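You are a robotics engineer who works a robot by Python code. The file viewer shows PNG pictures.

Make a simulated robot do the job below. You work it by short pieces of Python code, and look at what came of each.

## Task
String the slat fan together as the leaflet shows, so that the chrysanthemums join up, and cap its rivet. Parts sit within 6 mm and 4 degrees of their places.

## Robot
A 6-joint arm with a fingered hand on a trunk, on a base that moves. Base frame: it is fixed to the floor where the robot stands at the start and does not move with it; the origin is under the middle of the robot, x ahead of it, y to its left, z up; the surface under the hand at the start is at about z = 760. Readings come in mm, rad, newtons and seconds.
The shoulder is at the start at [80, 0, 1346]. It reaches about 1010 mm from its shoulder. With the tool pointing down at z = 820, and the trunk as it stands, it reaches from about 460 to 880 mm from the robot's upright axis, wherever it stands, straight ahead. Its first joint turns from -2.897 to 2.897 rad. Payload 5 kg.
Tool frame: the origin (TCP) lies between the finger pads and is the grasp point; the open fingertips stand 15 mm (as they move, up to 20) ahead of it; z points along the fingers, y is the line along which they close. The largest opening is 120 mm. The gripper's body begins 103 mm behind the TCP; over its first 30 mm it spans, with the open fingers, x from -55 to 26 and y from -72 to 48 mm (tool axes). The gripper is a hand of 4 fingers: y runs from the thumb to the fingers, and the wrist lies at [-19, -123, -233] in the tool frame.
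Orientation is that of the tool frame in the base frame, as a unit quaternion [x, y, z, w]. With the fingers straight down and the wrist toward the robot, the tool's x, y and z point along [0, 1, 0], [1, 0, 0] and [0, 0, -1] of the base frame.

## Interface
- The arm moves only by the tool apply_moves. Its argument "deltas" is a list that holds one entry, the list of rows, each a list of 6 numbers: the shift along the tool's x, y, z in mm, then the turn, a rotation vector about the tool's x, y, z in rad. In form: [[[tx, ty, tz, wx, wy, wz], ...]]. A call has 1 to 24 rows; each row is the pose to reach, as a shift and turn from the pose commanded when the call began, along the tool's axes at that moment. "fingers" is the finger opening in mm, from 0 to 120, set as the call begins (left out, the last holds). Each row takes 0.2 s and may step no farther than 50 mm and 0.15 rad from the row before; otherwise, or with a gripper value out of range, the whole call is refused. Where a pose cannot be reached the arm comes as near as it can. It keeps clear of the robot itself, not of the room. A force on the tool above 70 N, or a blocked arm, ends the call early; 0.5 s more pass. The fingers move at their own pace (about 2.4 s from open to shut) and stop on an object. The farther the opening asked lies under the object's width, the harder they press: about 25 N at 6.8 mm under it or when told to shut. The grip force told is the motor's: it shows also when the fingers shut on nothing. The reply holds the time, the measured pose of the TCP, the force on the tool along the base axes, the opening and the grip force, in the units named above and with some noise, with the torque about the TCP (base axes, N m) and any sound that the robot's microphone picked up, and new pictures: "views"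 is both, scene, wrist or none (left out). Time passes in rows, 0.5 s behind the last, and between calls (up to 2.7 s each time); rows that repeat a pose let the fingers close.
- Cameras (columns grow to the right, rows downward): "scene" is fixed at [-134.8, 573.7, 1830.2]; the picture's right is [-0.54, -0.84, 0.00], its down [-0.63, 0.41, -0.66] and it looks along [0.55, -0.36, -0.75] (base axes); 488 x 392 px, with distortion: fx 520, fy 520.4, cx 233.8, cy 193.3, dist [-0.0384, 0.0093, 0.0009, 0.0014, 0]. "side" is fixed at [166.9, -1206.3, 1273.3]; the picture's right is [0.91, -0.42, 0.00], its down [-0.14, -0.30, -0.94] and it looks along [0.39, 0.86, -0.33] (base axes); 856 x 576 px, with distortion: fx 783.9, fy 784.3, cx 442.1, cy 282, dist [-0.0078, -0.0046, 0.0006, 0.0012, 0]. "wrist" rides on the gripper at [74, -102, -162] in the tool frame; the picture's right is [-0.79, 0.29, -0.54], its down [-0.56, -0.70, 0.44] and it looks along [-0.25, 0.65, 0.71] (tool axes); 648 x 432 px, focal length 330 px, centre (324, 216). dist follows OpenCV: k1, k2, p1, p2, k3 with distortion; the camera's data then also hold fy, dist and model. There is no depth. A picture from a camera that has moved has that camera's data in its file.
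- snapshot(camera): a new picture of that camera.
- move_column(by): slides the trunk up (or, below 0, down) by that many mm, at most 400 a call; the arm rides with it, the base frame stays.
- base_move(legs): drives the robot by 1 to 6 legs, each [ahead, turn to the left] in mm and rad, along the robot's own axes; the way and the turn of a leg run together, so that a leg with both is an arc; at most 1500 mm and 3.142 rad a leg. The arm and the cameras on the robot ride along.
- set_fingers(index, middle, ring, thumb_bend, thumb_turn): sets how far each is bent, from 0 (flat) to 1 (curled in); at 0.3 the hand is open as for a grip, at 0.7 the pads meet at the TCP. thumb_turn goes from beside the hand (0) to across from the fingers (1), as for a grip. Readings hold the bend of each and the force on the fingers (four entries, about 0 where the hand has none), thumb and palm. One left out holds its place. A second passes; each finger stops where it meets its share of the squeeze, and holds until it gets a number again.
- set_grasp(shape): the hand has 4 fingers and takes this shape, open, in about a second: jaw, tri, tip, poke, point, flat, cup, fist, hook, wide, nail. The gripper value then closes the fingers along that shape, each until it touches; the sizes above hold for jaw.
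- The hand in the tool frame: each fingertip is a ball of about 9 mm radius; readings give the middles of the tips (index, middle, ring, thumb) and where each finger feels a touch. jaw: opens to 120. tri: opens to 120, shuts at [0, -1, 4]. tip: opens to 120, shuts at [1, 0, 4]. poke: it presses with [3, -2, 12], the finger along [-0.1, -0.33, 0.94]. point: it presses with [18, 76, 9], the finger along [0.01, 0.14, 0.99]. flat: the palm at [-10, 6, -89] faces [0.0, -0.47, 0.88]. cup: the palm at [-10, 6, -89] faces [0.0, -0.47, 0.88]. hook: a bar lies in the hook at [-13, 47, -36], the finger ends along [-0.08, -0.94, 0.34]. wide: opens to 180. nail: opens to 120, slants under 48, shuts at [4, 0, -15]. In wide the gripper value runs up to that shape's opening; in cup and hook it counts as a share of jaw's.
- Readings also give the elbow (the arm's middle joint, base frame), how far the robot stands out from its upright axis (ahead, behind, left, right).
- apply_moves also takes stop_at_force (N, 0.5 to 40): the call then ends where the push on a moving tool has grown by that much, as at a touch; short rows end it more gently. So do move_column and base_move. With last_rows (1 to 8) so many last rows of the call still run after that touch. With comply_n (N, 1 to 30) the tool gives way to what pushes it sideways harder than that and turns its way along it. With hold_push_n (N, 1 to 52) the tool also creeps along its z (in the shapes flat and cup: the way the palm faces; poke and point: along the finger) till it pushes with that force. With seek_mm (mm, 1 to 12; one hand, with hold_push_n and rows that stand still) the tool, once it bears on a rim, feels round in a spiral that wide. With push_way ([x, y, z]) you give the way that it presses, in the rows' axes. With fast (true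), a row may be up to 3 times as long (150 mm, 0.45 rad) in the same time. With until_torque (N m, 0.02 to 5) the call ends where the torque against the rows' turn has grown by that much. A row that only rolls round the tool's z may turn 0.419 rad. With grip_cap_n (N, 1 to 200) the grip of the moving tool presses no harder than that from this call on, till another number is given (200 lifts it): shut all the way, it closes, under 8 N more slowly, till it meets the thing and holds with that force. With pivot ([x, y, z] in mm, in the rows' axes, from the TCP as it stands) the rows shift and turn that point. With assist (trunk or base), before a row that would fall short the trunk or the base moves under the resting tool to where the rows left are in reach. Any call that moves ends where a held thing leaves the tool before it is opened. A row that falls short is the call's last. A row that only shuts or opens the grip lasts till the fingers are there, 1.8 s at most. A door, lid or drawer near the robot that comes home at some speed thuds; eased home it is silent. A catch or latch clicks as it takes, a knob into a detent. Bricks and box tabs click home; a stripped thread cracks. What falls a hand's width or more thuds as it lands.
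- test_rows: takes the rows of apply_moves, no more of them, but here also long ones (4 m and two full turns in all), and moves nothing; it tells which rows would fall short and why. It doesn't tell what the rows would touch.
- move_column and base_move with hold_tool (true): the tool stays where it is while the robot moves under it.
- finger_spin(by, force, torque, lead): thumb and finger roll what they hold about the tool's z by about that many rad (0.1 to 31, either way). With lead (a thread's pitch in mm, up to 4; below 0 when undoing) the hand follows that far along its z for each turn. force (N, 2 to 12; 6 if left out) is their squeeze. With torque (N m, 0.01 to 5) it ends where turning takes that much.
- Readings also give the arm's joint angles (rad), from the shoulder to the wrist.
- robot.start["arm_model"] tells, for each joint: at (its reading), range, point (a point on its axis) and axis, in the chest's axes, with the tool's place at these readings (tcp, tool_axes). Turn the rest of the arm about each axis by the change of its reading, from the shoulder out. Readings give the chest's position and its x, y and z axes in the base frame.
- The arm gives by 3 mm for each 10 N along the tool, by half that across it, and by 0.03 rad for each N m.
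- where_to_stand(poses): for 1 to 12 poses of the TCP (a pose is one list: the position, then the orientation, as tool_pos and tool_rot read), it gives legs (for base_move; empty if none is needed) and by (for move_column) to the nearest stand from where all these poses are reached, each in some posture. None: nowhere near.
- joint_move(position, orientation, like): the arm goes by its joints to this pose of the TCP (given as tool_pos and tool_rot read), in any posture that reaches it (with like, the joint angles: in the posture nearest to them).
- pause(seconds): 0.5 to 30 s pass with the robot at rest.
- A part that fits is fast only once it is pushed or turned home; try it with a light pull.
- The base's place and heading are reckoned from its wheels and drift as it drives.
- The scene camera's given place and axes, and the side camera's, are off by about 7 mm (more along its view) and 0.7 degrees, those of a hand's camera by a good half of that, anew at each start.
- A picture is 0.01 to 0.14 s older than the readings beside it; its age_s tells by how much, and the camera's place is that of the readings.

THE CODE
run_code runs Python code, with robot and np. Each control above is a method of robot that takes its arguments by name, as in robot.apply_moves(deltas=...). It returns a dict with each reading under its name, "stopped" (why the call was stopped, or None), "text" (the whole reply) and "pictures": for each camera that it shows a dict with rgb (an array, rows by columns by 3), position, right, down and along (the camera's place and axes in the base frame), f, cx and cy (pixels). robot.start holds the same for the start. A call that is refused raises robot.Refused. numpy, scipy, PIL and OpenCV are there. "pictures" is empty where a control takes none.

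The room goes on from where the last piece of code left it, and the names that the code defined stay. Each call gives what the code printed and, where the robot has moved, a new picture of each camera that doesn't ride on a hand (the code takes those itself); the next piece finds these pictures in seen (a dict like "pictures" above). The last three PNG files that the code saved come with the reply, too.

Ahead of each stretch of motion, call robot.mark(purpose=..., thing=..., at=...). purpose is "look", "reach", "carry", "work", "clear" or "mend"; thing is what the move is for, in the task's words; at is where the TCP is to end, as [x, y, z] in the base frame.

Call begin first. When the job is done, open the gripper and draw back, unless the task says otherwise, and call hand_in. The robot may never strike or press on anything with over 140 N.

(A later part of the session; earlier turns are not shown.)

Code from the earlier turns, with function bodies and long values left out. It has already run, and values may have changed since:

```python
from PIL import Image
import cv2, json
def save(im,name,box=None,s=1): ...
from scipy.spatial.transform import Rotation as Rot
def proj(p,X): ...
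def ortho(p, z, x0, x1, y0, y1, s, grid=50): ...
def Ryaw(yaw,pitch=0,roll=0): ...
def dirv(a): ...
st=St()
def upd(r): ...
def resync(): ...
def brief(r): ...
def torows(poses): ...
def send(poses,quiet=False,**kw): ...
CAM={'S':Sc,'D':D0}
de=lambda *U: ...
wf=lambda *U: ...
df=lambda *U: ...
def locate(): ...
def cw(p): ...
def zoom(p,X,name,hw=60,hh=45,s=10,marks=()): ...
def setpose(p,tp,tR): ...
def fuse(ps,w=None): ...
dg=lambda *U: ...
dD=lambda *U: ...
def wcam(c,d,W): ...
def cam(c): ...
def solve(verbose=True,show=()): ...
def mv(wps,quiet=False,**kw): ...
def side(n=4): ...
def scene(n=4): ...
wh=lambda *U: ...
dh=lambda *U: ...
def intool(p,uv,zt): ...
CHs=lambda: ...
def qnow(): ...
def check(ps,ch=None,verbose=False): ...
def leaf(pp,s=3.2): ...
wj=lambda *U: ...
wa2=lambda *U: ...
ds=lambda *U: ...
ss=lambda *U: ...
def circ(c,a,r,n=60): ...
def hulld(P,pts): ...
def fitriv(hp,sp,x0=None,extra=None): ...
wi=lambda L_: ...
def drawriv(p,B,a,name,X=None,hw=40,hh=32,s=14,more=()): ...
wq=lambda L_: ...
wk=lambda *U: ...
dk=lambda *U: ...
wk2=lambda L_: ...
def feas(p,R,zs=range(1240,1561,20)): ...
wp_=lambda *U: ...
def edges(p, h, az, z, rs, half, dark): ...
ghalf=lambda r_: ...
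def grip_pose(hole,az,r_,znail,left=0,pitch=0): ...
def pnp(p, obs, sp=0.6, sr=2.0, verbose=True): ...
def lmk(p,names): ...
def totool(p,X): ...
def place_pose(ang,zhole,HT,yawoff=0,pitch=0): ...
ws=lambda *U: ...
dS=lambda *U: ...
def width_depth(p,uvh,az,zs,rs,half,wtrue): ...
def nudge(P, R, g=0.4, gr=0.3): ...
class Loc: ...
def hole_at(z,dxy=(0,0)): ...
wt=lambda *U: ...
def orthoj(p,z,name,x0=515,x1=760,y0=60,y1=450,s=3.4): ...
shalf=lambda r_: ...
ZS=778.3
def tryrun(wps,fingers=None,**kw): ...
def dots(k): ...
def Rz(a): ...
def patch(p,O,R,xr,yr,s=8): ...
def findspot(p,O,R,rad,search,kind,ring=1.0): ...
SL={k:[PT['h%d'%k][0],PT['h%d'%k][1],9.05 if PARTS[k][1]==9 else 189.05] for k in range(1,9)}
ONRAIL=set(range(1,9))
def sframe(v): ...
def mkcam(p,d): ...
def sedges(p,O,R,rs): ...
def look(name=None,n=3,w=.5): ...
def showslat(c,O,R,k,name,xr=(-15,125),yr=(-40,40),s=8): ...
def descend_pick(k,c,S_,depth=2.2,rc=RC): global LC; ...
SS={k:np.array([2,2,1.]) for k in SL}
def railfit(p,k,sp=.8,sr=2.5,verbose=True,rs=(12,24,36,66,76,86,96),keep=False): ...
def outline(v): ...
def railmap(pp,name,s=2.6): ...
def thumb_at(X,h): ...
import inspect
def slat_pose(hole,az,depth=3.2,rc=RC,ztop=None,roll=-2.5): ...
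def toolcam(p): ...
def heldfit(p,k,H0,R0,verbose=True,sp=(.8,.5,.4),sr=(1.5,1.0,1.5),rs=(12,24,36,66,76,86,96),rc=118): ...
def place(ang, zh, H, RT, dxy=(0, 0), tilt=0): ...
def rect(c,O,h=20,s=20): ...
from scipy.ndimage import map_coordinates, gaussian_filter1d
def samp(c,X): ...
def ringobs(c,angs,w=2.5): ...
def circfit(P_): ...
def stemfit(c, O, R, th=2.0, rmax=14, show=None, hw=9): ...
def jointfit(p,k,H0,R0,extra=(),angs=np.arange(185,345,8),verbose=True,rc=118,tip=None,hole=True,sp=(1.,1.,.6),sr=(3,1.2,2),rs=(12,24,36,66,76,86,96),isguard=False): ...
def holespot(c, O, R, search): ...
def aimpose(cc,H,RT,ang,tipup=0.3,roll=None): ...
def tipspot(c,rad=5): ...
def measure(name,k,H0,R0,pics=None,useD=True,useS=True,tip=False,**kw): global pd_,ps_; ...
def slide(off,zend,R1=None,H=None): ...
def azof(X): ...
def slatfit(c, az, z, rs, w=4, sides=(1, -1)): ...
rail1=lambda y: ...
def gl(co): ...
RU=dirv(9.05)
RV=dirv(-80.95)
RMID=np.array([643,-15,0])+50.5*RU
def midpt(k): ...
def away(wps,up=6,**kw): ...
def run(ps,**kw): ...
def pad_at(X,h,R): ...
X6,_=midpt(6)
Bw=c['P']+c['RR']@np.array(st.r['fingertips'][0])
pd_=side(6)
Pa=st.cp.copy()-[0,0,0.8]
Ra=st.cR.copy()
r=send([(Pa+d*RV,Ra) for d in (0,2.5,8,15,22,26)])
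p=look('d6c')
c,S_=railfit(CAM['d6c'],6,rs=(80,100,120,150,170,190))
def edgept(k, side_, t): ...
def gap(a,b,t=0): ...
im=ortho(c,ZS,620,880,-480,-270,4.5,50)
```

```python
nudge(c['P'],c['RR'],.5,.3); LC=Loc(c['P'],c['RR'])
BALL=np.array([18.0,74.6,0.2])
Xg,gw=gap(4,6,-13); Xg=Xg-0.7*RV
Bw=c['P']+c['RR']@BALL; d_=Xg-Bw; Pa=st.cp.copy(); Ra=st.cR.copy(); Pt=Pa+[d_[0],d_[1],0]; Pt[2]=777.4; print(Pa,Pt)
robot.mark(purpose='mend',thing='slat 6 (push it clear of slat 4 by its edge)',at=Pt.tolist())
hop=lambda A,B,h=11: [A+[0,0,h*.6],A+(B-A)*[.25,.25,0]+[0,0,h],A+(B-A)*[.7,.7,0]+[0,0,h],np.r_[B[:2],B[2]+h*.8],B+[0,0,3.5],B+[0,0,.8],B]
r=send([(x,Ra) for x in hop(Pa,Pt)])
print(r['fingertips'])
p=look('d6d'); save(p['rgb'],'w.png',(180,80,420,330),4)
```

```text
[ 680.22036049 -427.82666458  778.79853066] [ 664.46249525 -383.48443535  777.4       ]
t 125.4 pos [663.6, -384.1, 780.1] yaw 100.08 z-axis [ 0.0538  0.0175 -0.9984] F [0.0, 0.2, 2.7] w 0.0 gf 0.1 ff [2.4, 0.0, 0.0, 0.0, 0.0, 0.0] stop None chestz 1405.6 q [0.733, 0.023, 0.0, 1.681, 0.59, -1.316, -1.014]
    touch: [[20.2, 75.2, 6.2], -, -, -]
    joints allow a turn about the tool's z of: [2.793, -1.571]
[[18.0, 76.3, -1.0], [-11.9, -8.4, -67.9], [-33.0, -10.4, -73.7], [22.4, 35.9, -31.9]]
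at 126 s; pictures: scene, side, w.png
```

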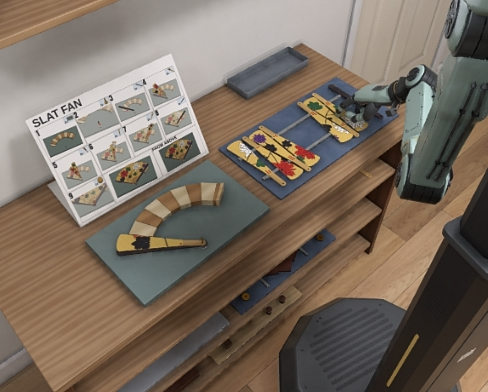

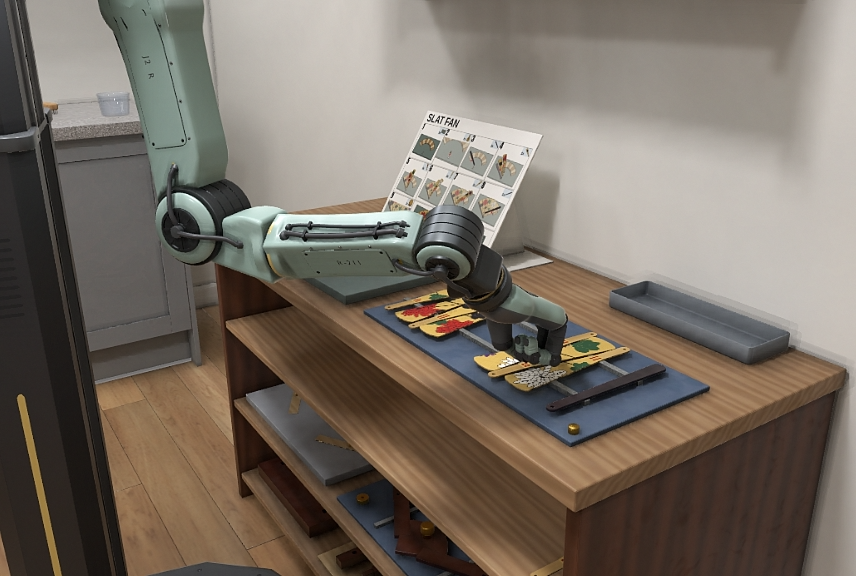

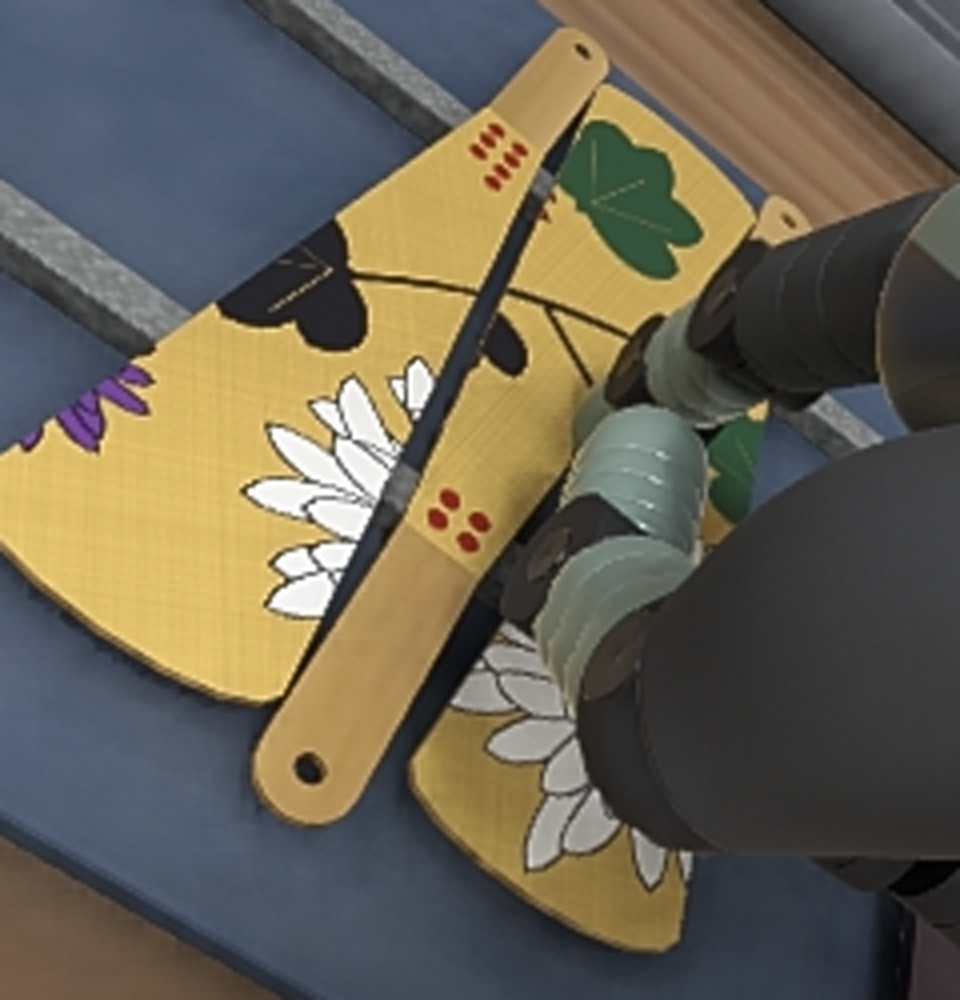

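```python
Pa=st.cp.copy(); Ra=st.cR.copy()
robot.mark(purpose='work',thing='slat 6 (push it clear of slat 4)',at=(Pa+26*RV).tolist())
r=send([(Pa+d*RV-[0,0,z],Ra) for d,z in ((1.5,.3),(4.5,.6),(9,.6))])
print(r['fingertips'])
p=look('d6e'); save(p['rgb'],'w.png',(140,80,420,330),4)
```

```text
t 126.8 pos [664.6, -392.8, 778.5] yaw 100.08 z-axis [ 0.051   0.0173 -0.9985] F [0.7, -0.3, 0.7] w 115.2 gf 0.1 ff [0.1, 0.0, 0.2, 0.1, 0.0, 0.0] stop None chestz 1405.5 q [0.744, 0.042, 0.0, 1.656, 0.59, -1.321, -1.025]
    joints allow a turn about the tool's z of: [2.793, -1.571]
[[17.1, 74.0, 1.5], [-11.9, -8.4, -67.9], [-33.0, -10.4, -73.7], [22.4, 35.9, -31.9]]
at 127 s; pictures: scene, side, w.png
```

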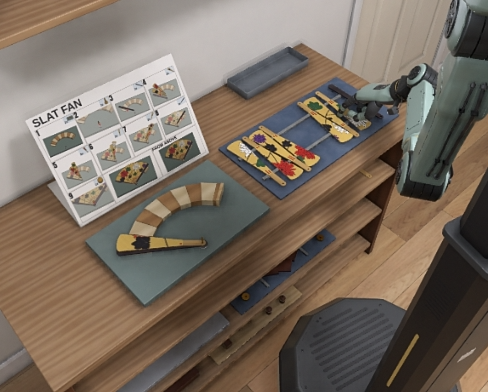

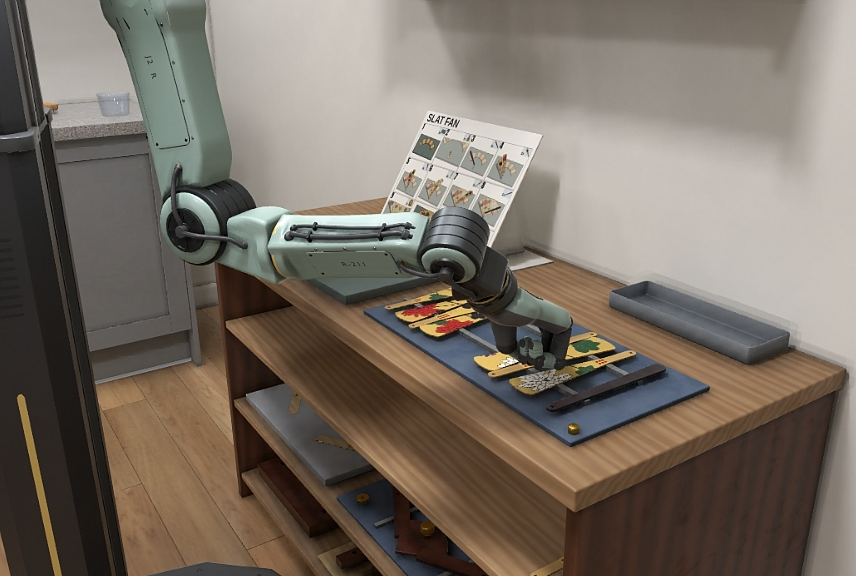

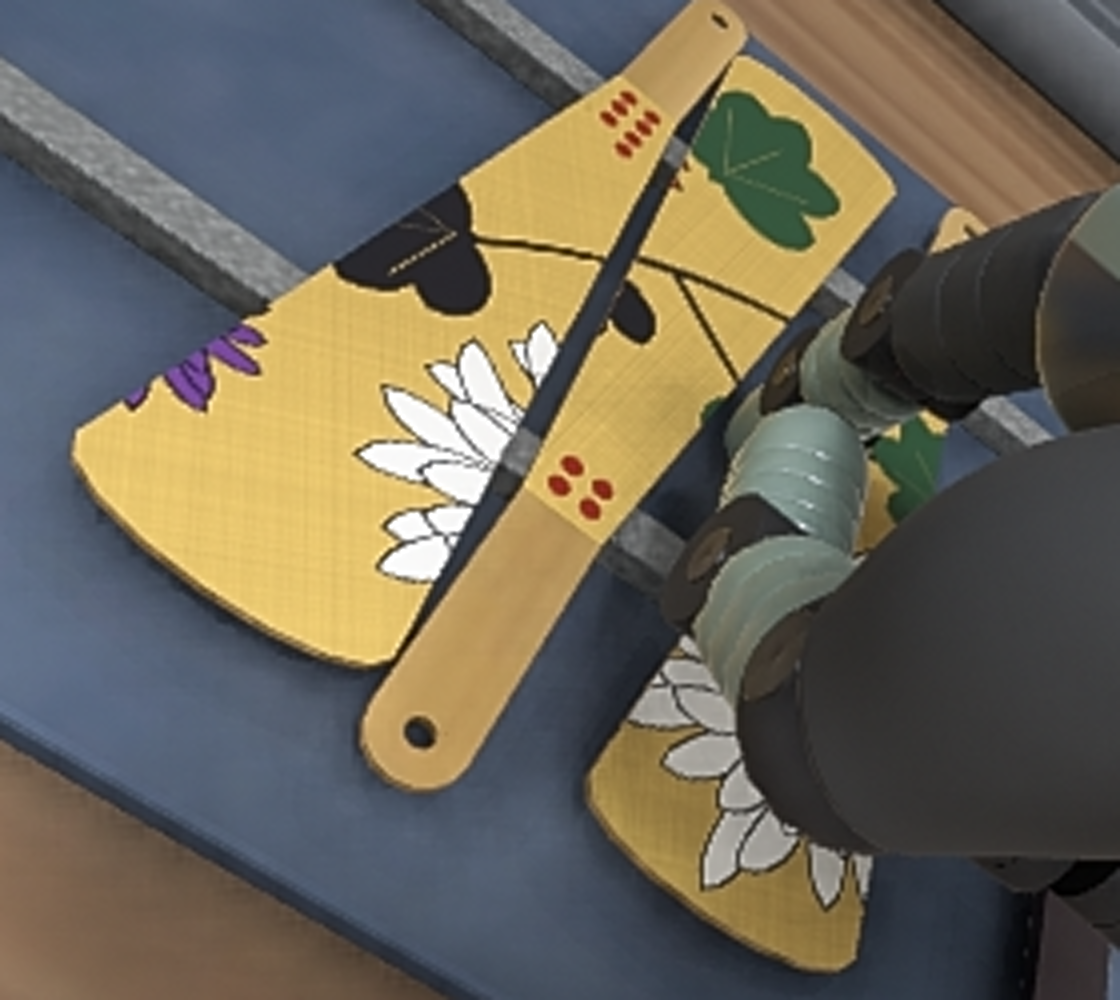

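```python
def coarse(c,k,dv=(-10,60),da=(-12,12),z=ZS):
    # find slat k's shift along the rails and turn by matching its outline to the yellow in a picture
    O,R=sframe(SL[k]); M=O+110*R[:,0]; im=c['rgb'].astype(np.float32); yel=np.clip((im[...,0]-im[...,2]+5)/50,0,1); blue=(im[...,2]-im[...,0]>12).astype(np.float32)
    rr=np.arange(0,203,4.); hs=np.array([shalf(x) for x in rr]); best=[]
    I=np.array([[x-110,sg*(h-1.2),0] for x,h in zip(rr,hs) for sg in (1,-1)]); E=np.array([[x-110,sg*(h+1.8),0] for x,h in zip(rr,hs) for sg in (1,-1)])
    def sc(v):
        Rn=Rz(SL[k][2]+v[1]); Mn=M+v[0]*RV+v[2]*RU; a=proj(c,Mn+I@Rn.T); b=proj(c,Mn+E@Rn.T); g=lambda m,u:map_coordinates(m,[u[:,1],u[:,0]],order=1)
        return (g(yel,a)*(1-g(yel,b))-g(blue,a)).mean()
    for d in np.arange(dv[0],dv[1],1.):
        for a_ in np.arange(da[0],da[1],.6): best.append((sc((d,a_,0)),d,a_))
    s,d,a_=max(best); from scipy.optimize import minimize
    v=minimize(lambda v:-sc(v)+1e-4*v[2]**2,[d,a_,0],method='Nelder-Mead',options=dict(initial_simplex=np.array([d,a_,0])+np.r_[np.zeros((1,3)),np.diag([1,.5,2])])).x
    On=M+v[0]*RV+v[2]*RU-110*dirv(SL[k][2]+v[1]); print('slat',k,'shift %.1f turn %.1f across %.1f score %.2f'%(v[0],v[1],v[2],sc(v)))
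    return [On[0],On[1],SL[k][2]+v[1]]
def orth(c,name,box=(600,880,-480,-240),s=4):
    im=ortho(c,ZS,*box,s,50)
    for k in ONRAIL: cv2.polylines(im,[np.array([[(box[3]-X[1])*s,(box[1]-X[0])*s] for X in outline(SL[k])]).round().astype(np.int32)],True,(0,255,255),1)
    Image.fromarray(im).save(name)
pd_=side(4); SL[6]=coarse(pd_,6,(0,30)); orth(pd_,'z.png'); orth(p,'z2.png'); print(gap(4,6,-13))
```

```text
slat 6 shift 14.5 turn -0.2 across 11.4 score 0.38
(array([ 735.95470101, -360.07963591,  778.3       ]), np.float64(18.950406841736275))
at 127 s; pictures: z.png, z2.png
```

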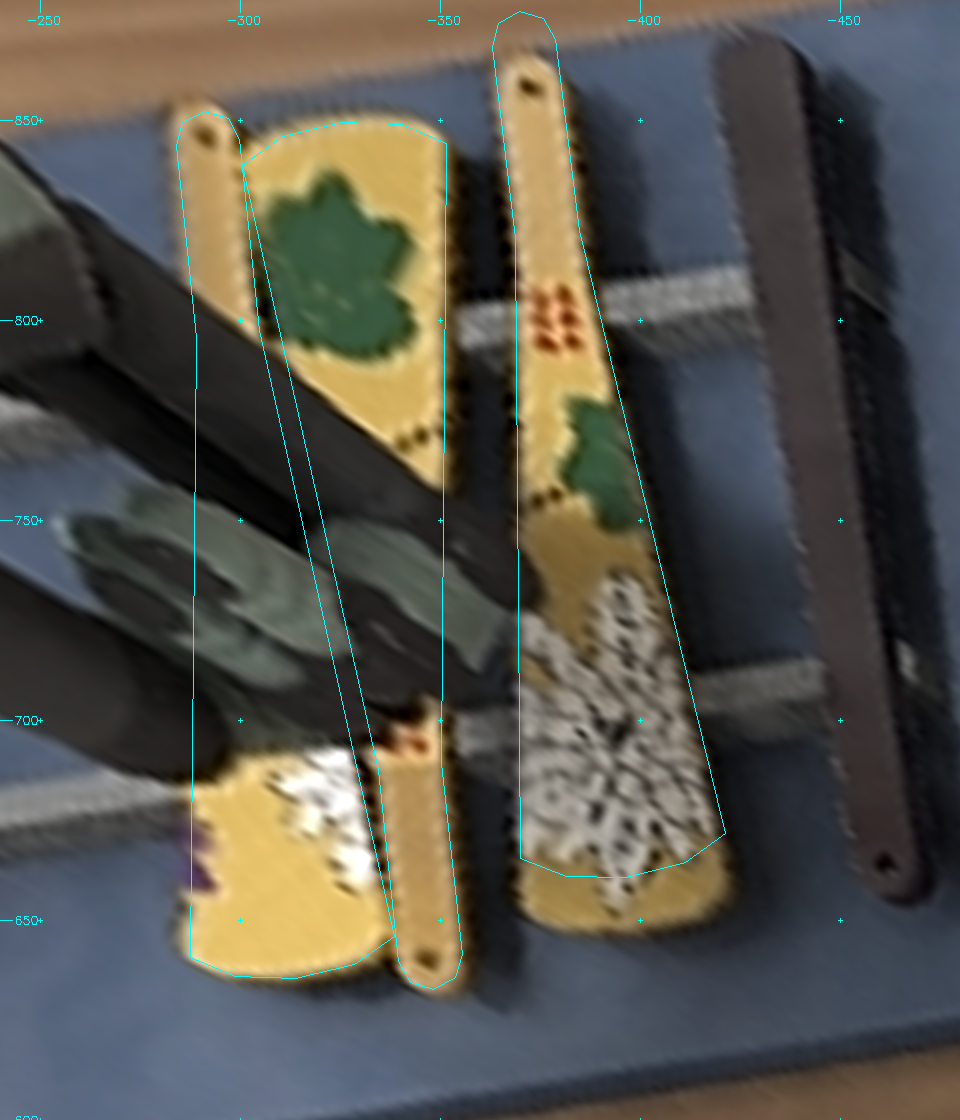

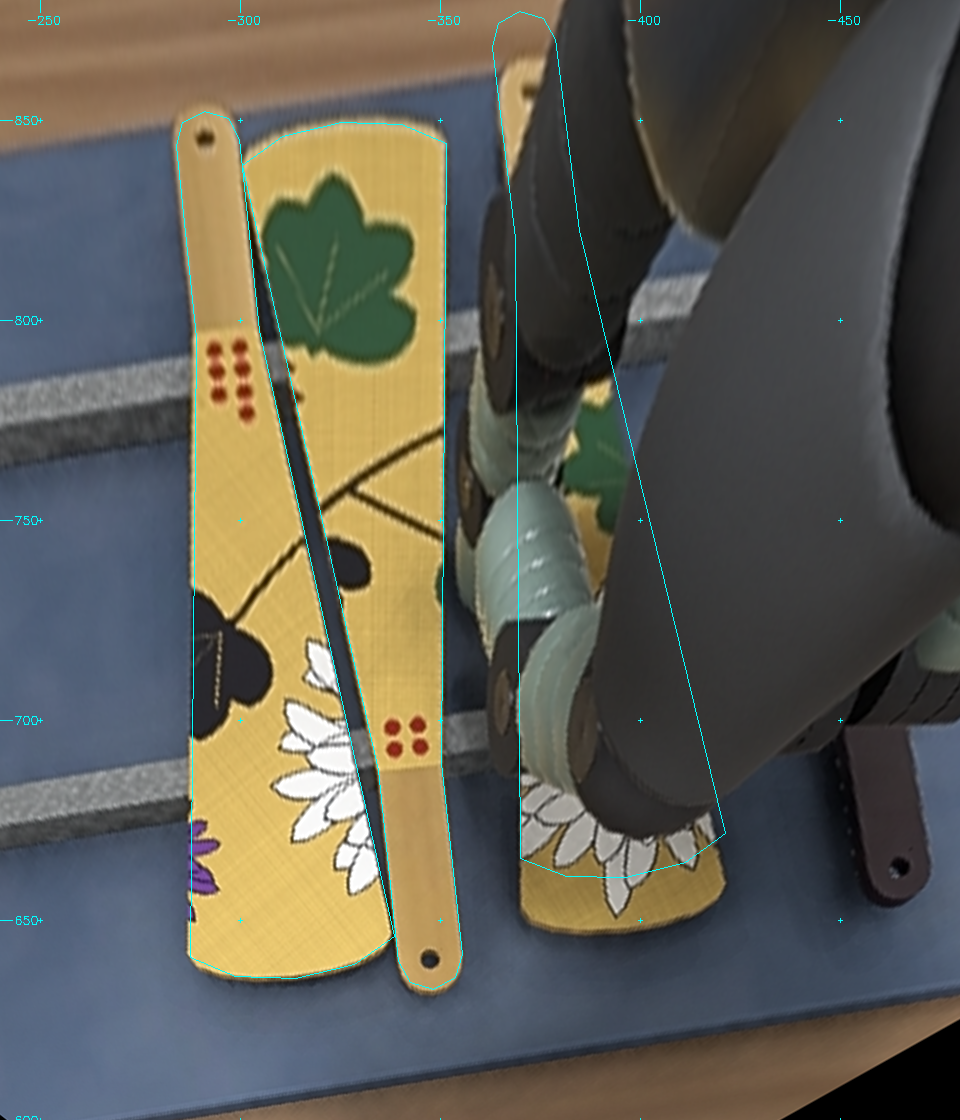

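```python
exec(inspect.getsource(coarse).replace('1e-4*v[2]**2','1e-1*v[2]**2') if False else '')
SL[6]=[858.2,-371.8,187.1]
c,S_=railfit(CAM['d6e'],7,rs=(70,80,90,100)); nudge(c['P'],c['RR'],.5,.3); LC=Loc(c['P'],c['RR'])
Pa=st.cp.copy(); Ra=st.cR.copy(); Pe=Pa+12*RV
Xg,gw=gap(7,4,-14); Xg=Xg+0.5*RV; Bw=c['P']+c['RR']@BALL; d_=Xg-Bw; Pt=Pa+[d_[0],d_[1],0]; Pt[2]=777.4; print(Pa,Pt,gw)
r=send([(Pa+d*RV,Ra) for d in (2,6,10,12)],quiet=True)
robot.mark(purpose='reach',thing='slat 7 (to push it clear of slat 4)',at=Pt.tolist())
r=send([(x,Ra) for x in hop(Pe-RV,Pt,13)])
print(r['fingertips'])
p=look('d7'); orth(p,'z2.png')
```

```text
railfit d [ 0.51 -0.13 -1.03 -0.44  0.52 -0.41] sd [0.63 0.54 0.49] cost 4.4 obs {4: 5, 7: 8} edges 8 slat [ 843.92 -291.69  185.99] [-0.39  0.14 -0.03] P-cmd [ 0.1  0.2 -0.1] [0.18 0.01 0.  ]
[ 665.90937292 -392.29264486  776.76751478] [ 658.73715927 -353.86980567  777.4       ] 4.89845791433582
t 130.0 pos [659.4, -354.8, 780.5] yaw 99.91 z-axis [ 0.0554  0.0162 -0.9983] F [-0.7, -0.1, 3.3] w 0.0 gf 0.0 ff [3.1, 0.0, 0.0, 0.0, 0.0, 0.1] stop None chestz 1405.6 q [0.688, -0.037, 0.0, 1.749, 0.572, -1.299, -0.97]
    touch: [[15.7, 75.6, 6.8], -, -, -]
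    joints allow a turn about the tool's z of: [2.618, -1.396]
[[18.3, 75.5, -0.6], [-11.9, -8.4, -67.9], [-33.0, -10.4, -73.7], [22.4, 35.9, -31.9]]
at 130 s; pictures: scene, side, z2.png
```

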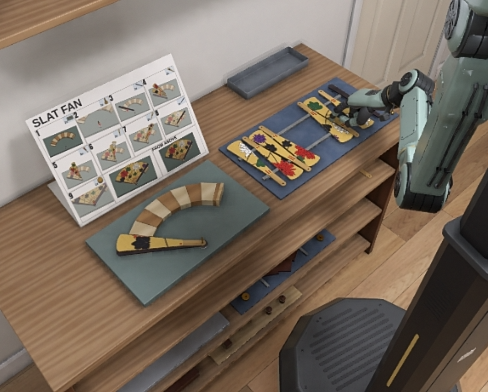

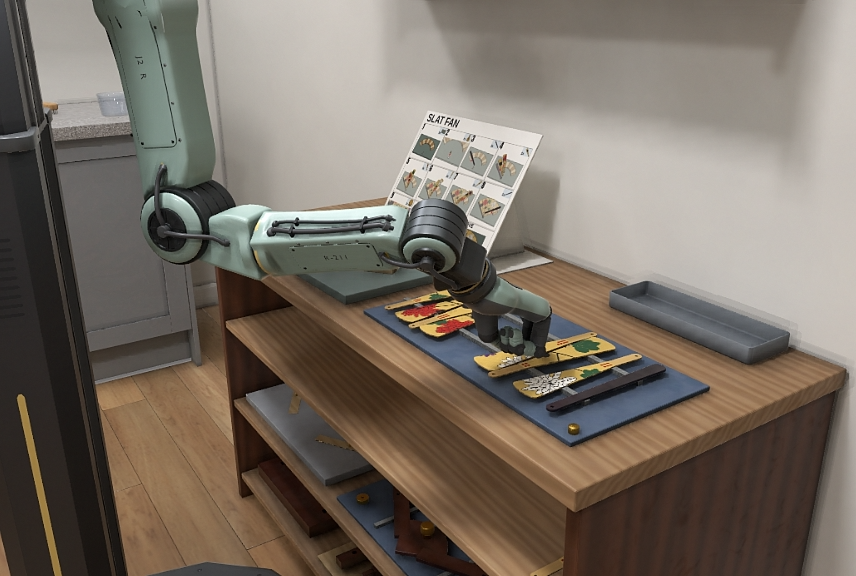

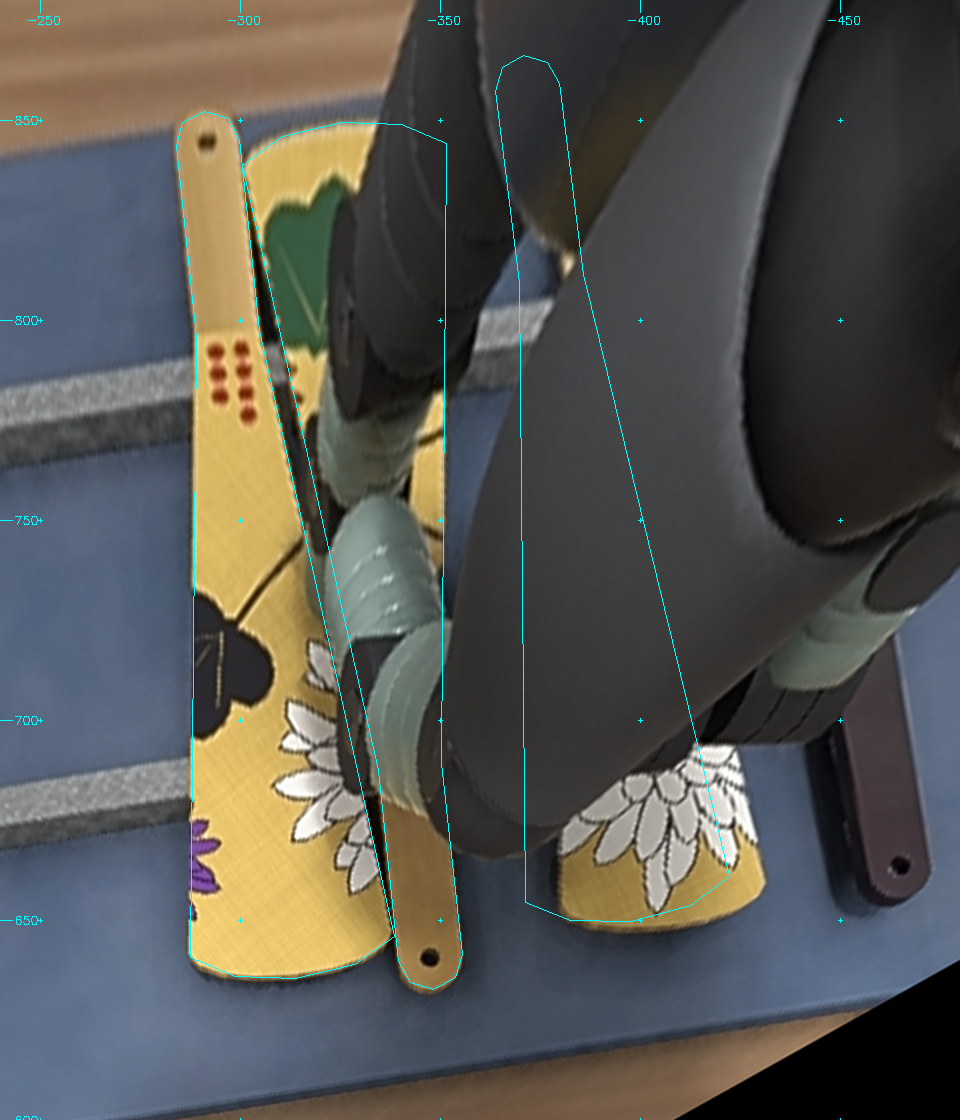

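```python
Pa=st.cp.copy(); Ra=st.cR.copy()
robot.mark(purpose='work',thing='slat 7 (push it clear of slat 4)',at=(Pa-18*RV).tolist())
r=send([(Pa-d*RV-[0,0,z],Ra) for d,z in ((1.5,.3),(4.5,.6),(9,.6),(14,.6),(18,.6))])
p=look('d7b'); pd_=side(4)
def coarse(c,k,dv=(-10,60),da=(-12,12)):
    O,R=sframe(SL[k]); M=O+110*R[:,0]; im=c['rgb'].astype(np.float32); yel=np.clip((im[...,0]-im[...,2]+5)/50,0,1); blue=(im[...,2]-im[...,0]>12).astype(np.float32)
    rr=np.arange(0,203,4.); hs=np.array([shalf(x) for x in rr]); best=[]
    I=np.array([[x-110,sg*(h-1.2),0] for x,h in zip(rr,hs) for sg in (1,-1)]); E=np.array([[x-110,sg*(h+1.8),0] for x,h in zip(rr,hs) for sg in (1,-1)])
    def sc(v):
        Rn=Rz(SL[k][2]+v[1]); Mn=M+v[0]*RV; a=proj(c,Mn+I@Rn.T); b=proj(c,Mn+E@Rn.T); g=lambda m,u:map_coordinates(m,[u[:,1],u[:,0]],order=1)
        return (g(yel,a)*(1-g(yel,b))-g(blue,a)).mean()
    s,d,a_=max((sc((d,a_)),d,a_) for d in np.arange(dv[0],dv[1],.7) for a_ in np.arange(da[0],da[1],.4))
    On=M+d*RV-110*dirv(SL[k][2]+a_); print('slat',k,'shift %.1f turn %.1f score %.2f'%(d,a_,s)); return [On[0],On[1],SL[k][2]+a_]
SL[7]=coarse(p,7,(-35,0)); SL[6]=coarse(pd_,6,(0,25)); orth(p,'z2.png'); orth(pd_,'z.png')
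print(gap(7,4,0),gap(4,6,12),gap(3,7,0))
```

```text
t 131.5 pos [655.4, -335.2, 778.5] yaw 99.83 z-axis [ 0.0497  0.0156 -0.9986] F [-0.3, 0.1, -0.1] w 115.4 gf 0.1 ff [0.0, 0.0, 0.1, 0.1, 0.0, 0.0] stop None chestz 1405.5 q [0.654, -0.072, 0.0, 1.778, 0.557, -1.279, -0.944]
    joints allow a turn about the tool's z of: [2.618, -1.396]
slat 7 shift -21.7 turn -2.8 score 0.69
slat 6 shift 11.2 turn -0.8 score 0.35
(array([ 740.98545917, -308.94109373,  778.3       ]), np.float64(26.352827074619128)) (array([ 762.19549381, -366.20115661,  778.3       ]), np.float64(30.937154294368916)) (array([ 726.09479581, -215.65796025,  778.3       ]), np.float64(104.02495577296506))
at 131 s; pictures: scene, side, z2.png, z.png
```

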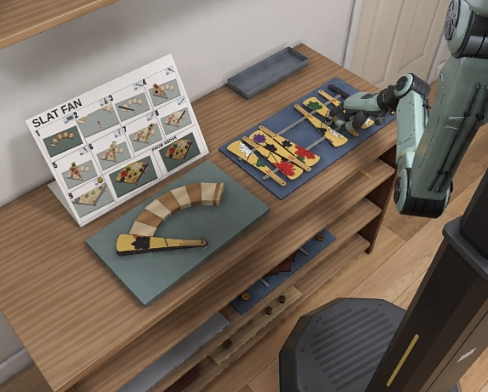

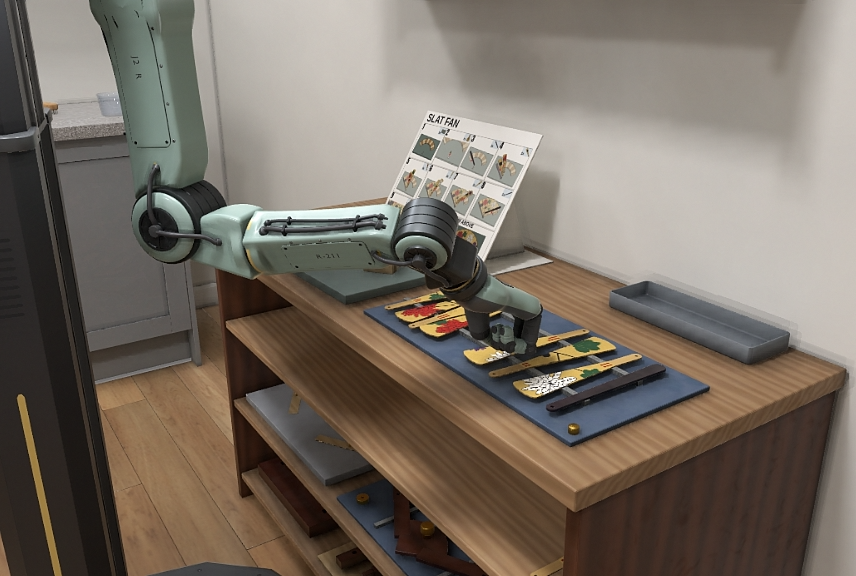

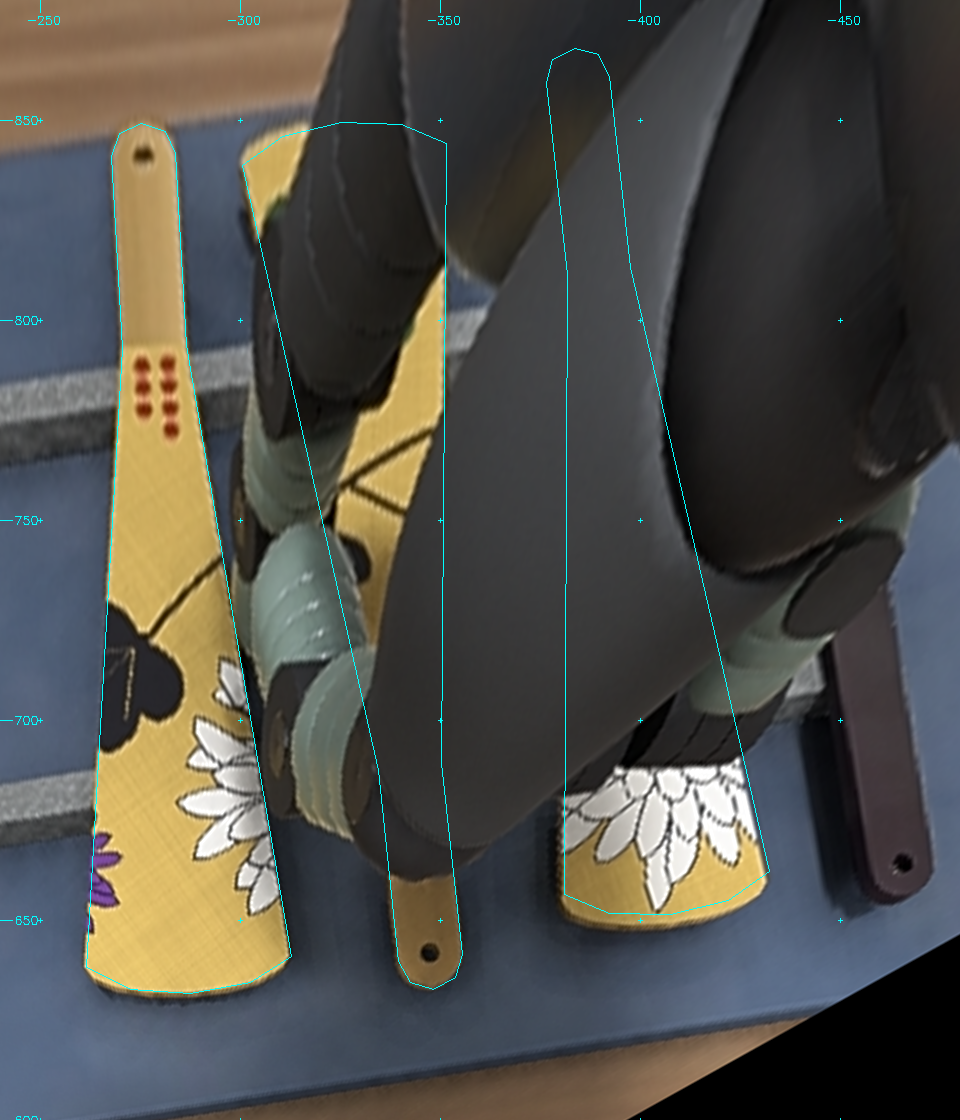

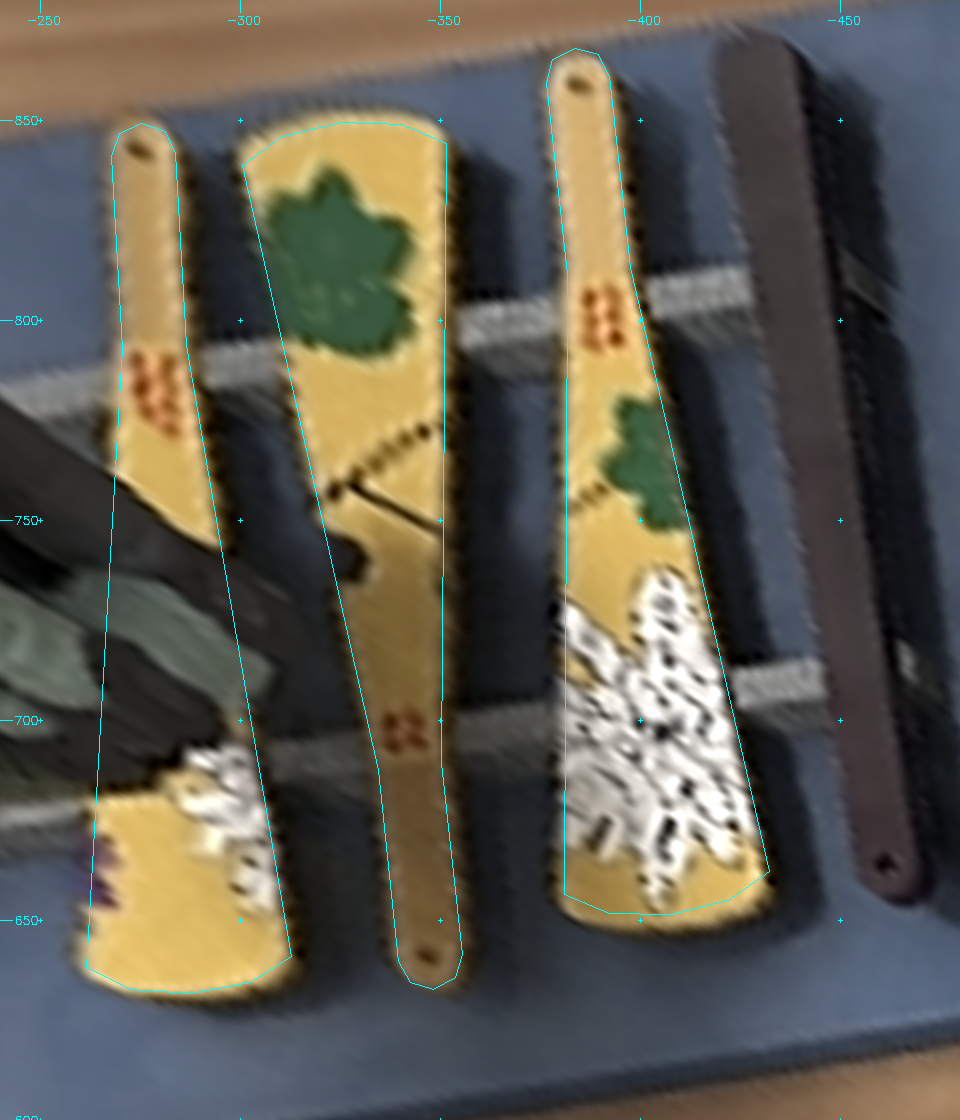

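```python
c,S_=railfit(CAM['d7b'],7,rs=(70,80,90,100)); SL[7]=list(S_[7]); nudge(c['P'],c['RR'],.5,.3); LC=Loc(c['P'],c['RR'])
ZB=(c['P']+c['RR']@BALL)[2]; print('ball z when pushing',ZB)
def ball_at(X,h,R): return LC(np.r_[X[:2],ZB+h]-R@BALL,R)
def hop2(X,yaw,hend,h=14,back=None):
    B0=st.cp+st.cR@BALL if False else (LCinv()); R1_=Ryaw(yaw,0,-3); R0_=LCR()
    d=np.linalg.norm((X-B0)[:2]); ang=(Rot.from_matrix(R1_@R0_.T)).as_rotvec(); n=max(2,int(np.ceil(max(d/38,np.linalg.norm(ang)/.12)))+1)
    out=[ball_at(B0 if back is None else B0+back,h*.55,R0_)]
    for i in range(1,n+1):
        f=i/n; f=f*f*(3-2*f)*.5+f*.5; out.append(ball_at(B0+(X-B0)*f,h+(4*np.sin(np.pi*f) if i<n else -2),Rot.from_rotvec(ang*f).as_matrix()@R0_))
    return out+[ball_at(X,z,R1_) for z in hend]
def LCinv(): return c['P']+c['RR']@BALL
def LCR(): return c['RR']
Xg,gw=gap(8,3,-14); Xg=Xg-0.5*RV
ps=hop2(Xg,80,[10]); check(ps)
robot.mark(purpose='reach',thing='slat 3 (to push it clear of slat 8)',at=ps[-1][0].tolist())
r=send(ps)
p=look('d3'); c,S_=railfit(CAM['d3'],3,rs=(120,140,160,180)); orth(c,'z.png',(580,860,-240,0))
print({k:(np.round(S_[k],1).tolist(),(S_[k]-SL[k]).round(1).tolist()) for k in (2,8,3,5)})
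```

```text
railfit d [-0.33 -0.14 -0.16  0.98 -0.5   0.46] sd [0.5  0.45 0.47] cost 3.4 obs {4: 1, 7: 8, 8: 8} edges 8 slat [ 840.87 -275.79  183.14] [-0.46 -0.02 -0.08] P-cmd [-0.7  0.1  0.3] [ 0.17 -0.03 -0.12]
ball z when pushing 780.9111523128497
max err 0.0 qmin [-0.13 -0.39  1.8  -0.18 -1.29 -0.93] qmax [ 0.65 -0.08  2.08  0.55 -1.    0.28]
t 133.0 pos [640.6, -240.3, 797.0] yaw 90.16 z-axis [ 0.0523 -0.0013 -0.9986] F [0.6, -1.3, -0.1] w 115.4 gf 0.2 ff [0.0, 0.0, 0.0, 0.1, 0.0, 0.1] stop None chestz 1405.6 q [0.368, -0.281, 0.0, 2.021, 0.314, -1.112, -0.494]
    out of reach, approached as far as the arm can: row 5 (row 5: the arm would meet the robot's body; short by 43.0 mm and 0.07 rad)
    joints allow a turn about the tool's z of: [0.0, -1.571]
railfit d [0. 0. 0. 0. 0. 0.] sd [0.8 0.8 0.8] cost 0.0 obs {3: 0} edges 0 slat [ 817.4 -127.1  192.6] [0. 0. 0.] P-cmd [ 13.5 -80.6   7.4] [ 0.06 -0.    8.11]
{2: ([805.8, -58.8, 191.2], [0.0, 0.0, 0.0]), 8: ([607.0, -140.6, 13.3], [0.0, 0.0, 0.0]), 3: ([817.4, -127.1, 192.6], [0.0, 0.0, 0.0]), 5: ([600.0, -49.4, 9.0], [0.0, 0.0, 0.0])}
at 133 s; pictures: scene, side, z.png
```

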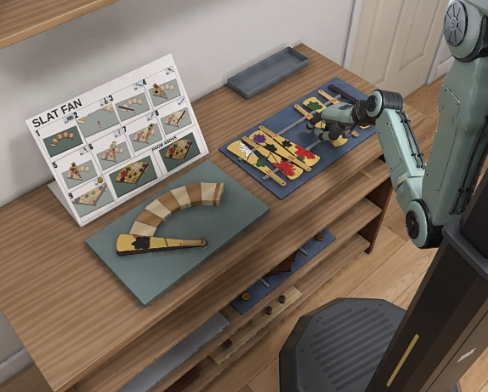

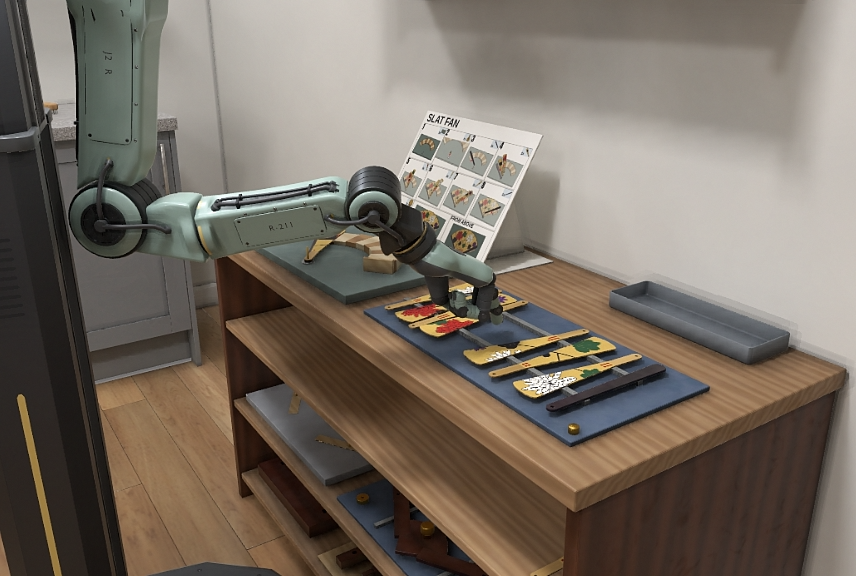

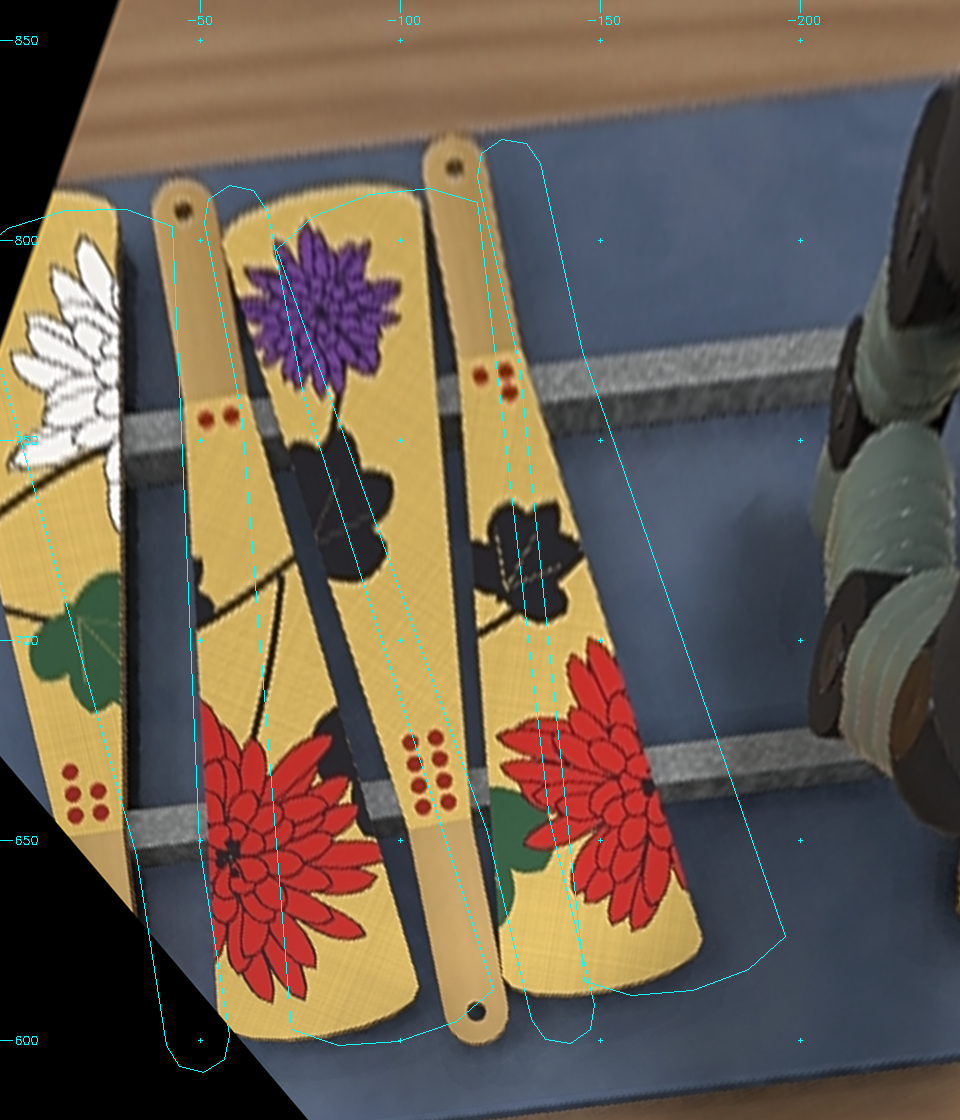

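```python
def send(poses,quiet=False,test=True,**kw):
    rows=torows(poses)
    if test and len(poses)>1:
        t=robot.test_rows(deltas=[rows])['text']
        if 'every row is in reach' not in t: raise RuntimeError(t)
    r=upd(robot.apply_moves(deltas=[rows],**kw))
    if r['stopped'] or kw.get('hold_push_n') or 'out of reach' in r['text']: resync()
    else: st.cp=np.array(poses[-1][0],float); st.cR=poses[-1][1].copy()
    if not quiet: brief(r)
    return r
resync(); p=look('d3'); c,S_=railfit(CAM['d3'],3,rs=(80,100,120,140,160,180)); nudge(c['P'],c['RR'],.7,.5); LC=Loc(c['P'],c['RR'])
print({k:(np.round(S_[k],1).tolist(),(S_[k]-SL[k]).round(1).tolist()) for k in (2,8,3,5)})
c,S2=railfit(CAM['d3'],2,rs=(80,100,120,140,160,180)); print(S2[2]); S_[2]=S2[2]
for k in (2,8,3): SL[k]=list(S_[k]); SS[k]=np.array([1,1,.4])
orth(c,'z.png',(580,860,-240,0))
Xg,gw=gap(8,3,-14); Xg=Xg-0.5*RV; print(Xg,gw)
R3=Ryaw(20,0,-3); B0=LCinv()
wps=[ball_at(np.array([745,-195]),28,Ryaw(65,0,2)),ball_at(np.array([725,-155]),22,Ryaw(38,0,0)),ball_at(Xg,10,R3)]
tryrun(wps)
```

```text
railfit d [-0.66 -0.03 -1.62 -1.06  0.26  1.72] sd [0.45 0.38 0.45] cost 8.6 obs {2: 3, 3: 4, 4: 1, 5: 4, 8: 9} edges 7 slat [ 817.47 -127.16  192.68] [ 0.07 -0.06  0.08] P-cmd [-1.4  0.4 -2.2] [-0.03  0.01  0.14]
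{2: ([804.0, -59.8, 191.8], [-1.8, -1.0, 0.6]), 8: ([606.8, -140.3, 13.2], [-0.2, 0.3, -0.1]), 3: ([817.5, -127.2, 192.7], [0.1, -0.1, 0.1]), 5: ([600.4, -49.7, 9.0], [0.4, -0.3, -0.1])}
railfit d [-0.71 -0.06 -1.48 -1.12  1.06  1.78] sd [0.45 0.38 0.45] cost 22.7 obs {2: 3, 3: 4, 4: 1, 5: 4, 8: 9} edges 10 slat [803.97 -59.82 191.73] [-1.83 -1.02  0.53] P-cmd [-0.5  0.1 -0.5] [-0.02  0.05  0.07]
[803.97400435 -59.81941265 191.73419694]
[ 698.94689406 -134.22047964  778.3       ] 5.264812047064168
max err 0.0 qmin [-0.61 -0.28  1.72 -0.71 -1.82 -0.37] qmax [ 0.31  0.01  2.05  0.23 -1.1   1.62]
every row is in reach
at 133 s; pictures: scene, side, z.png
```

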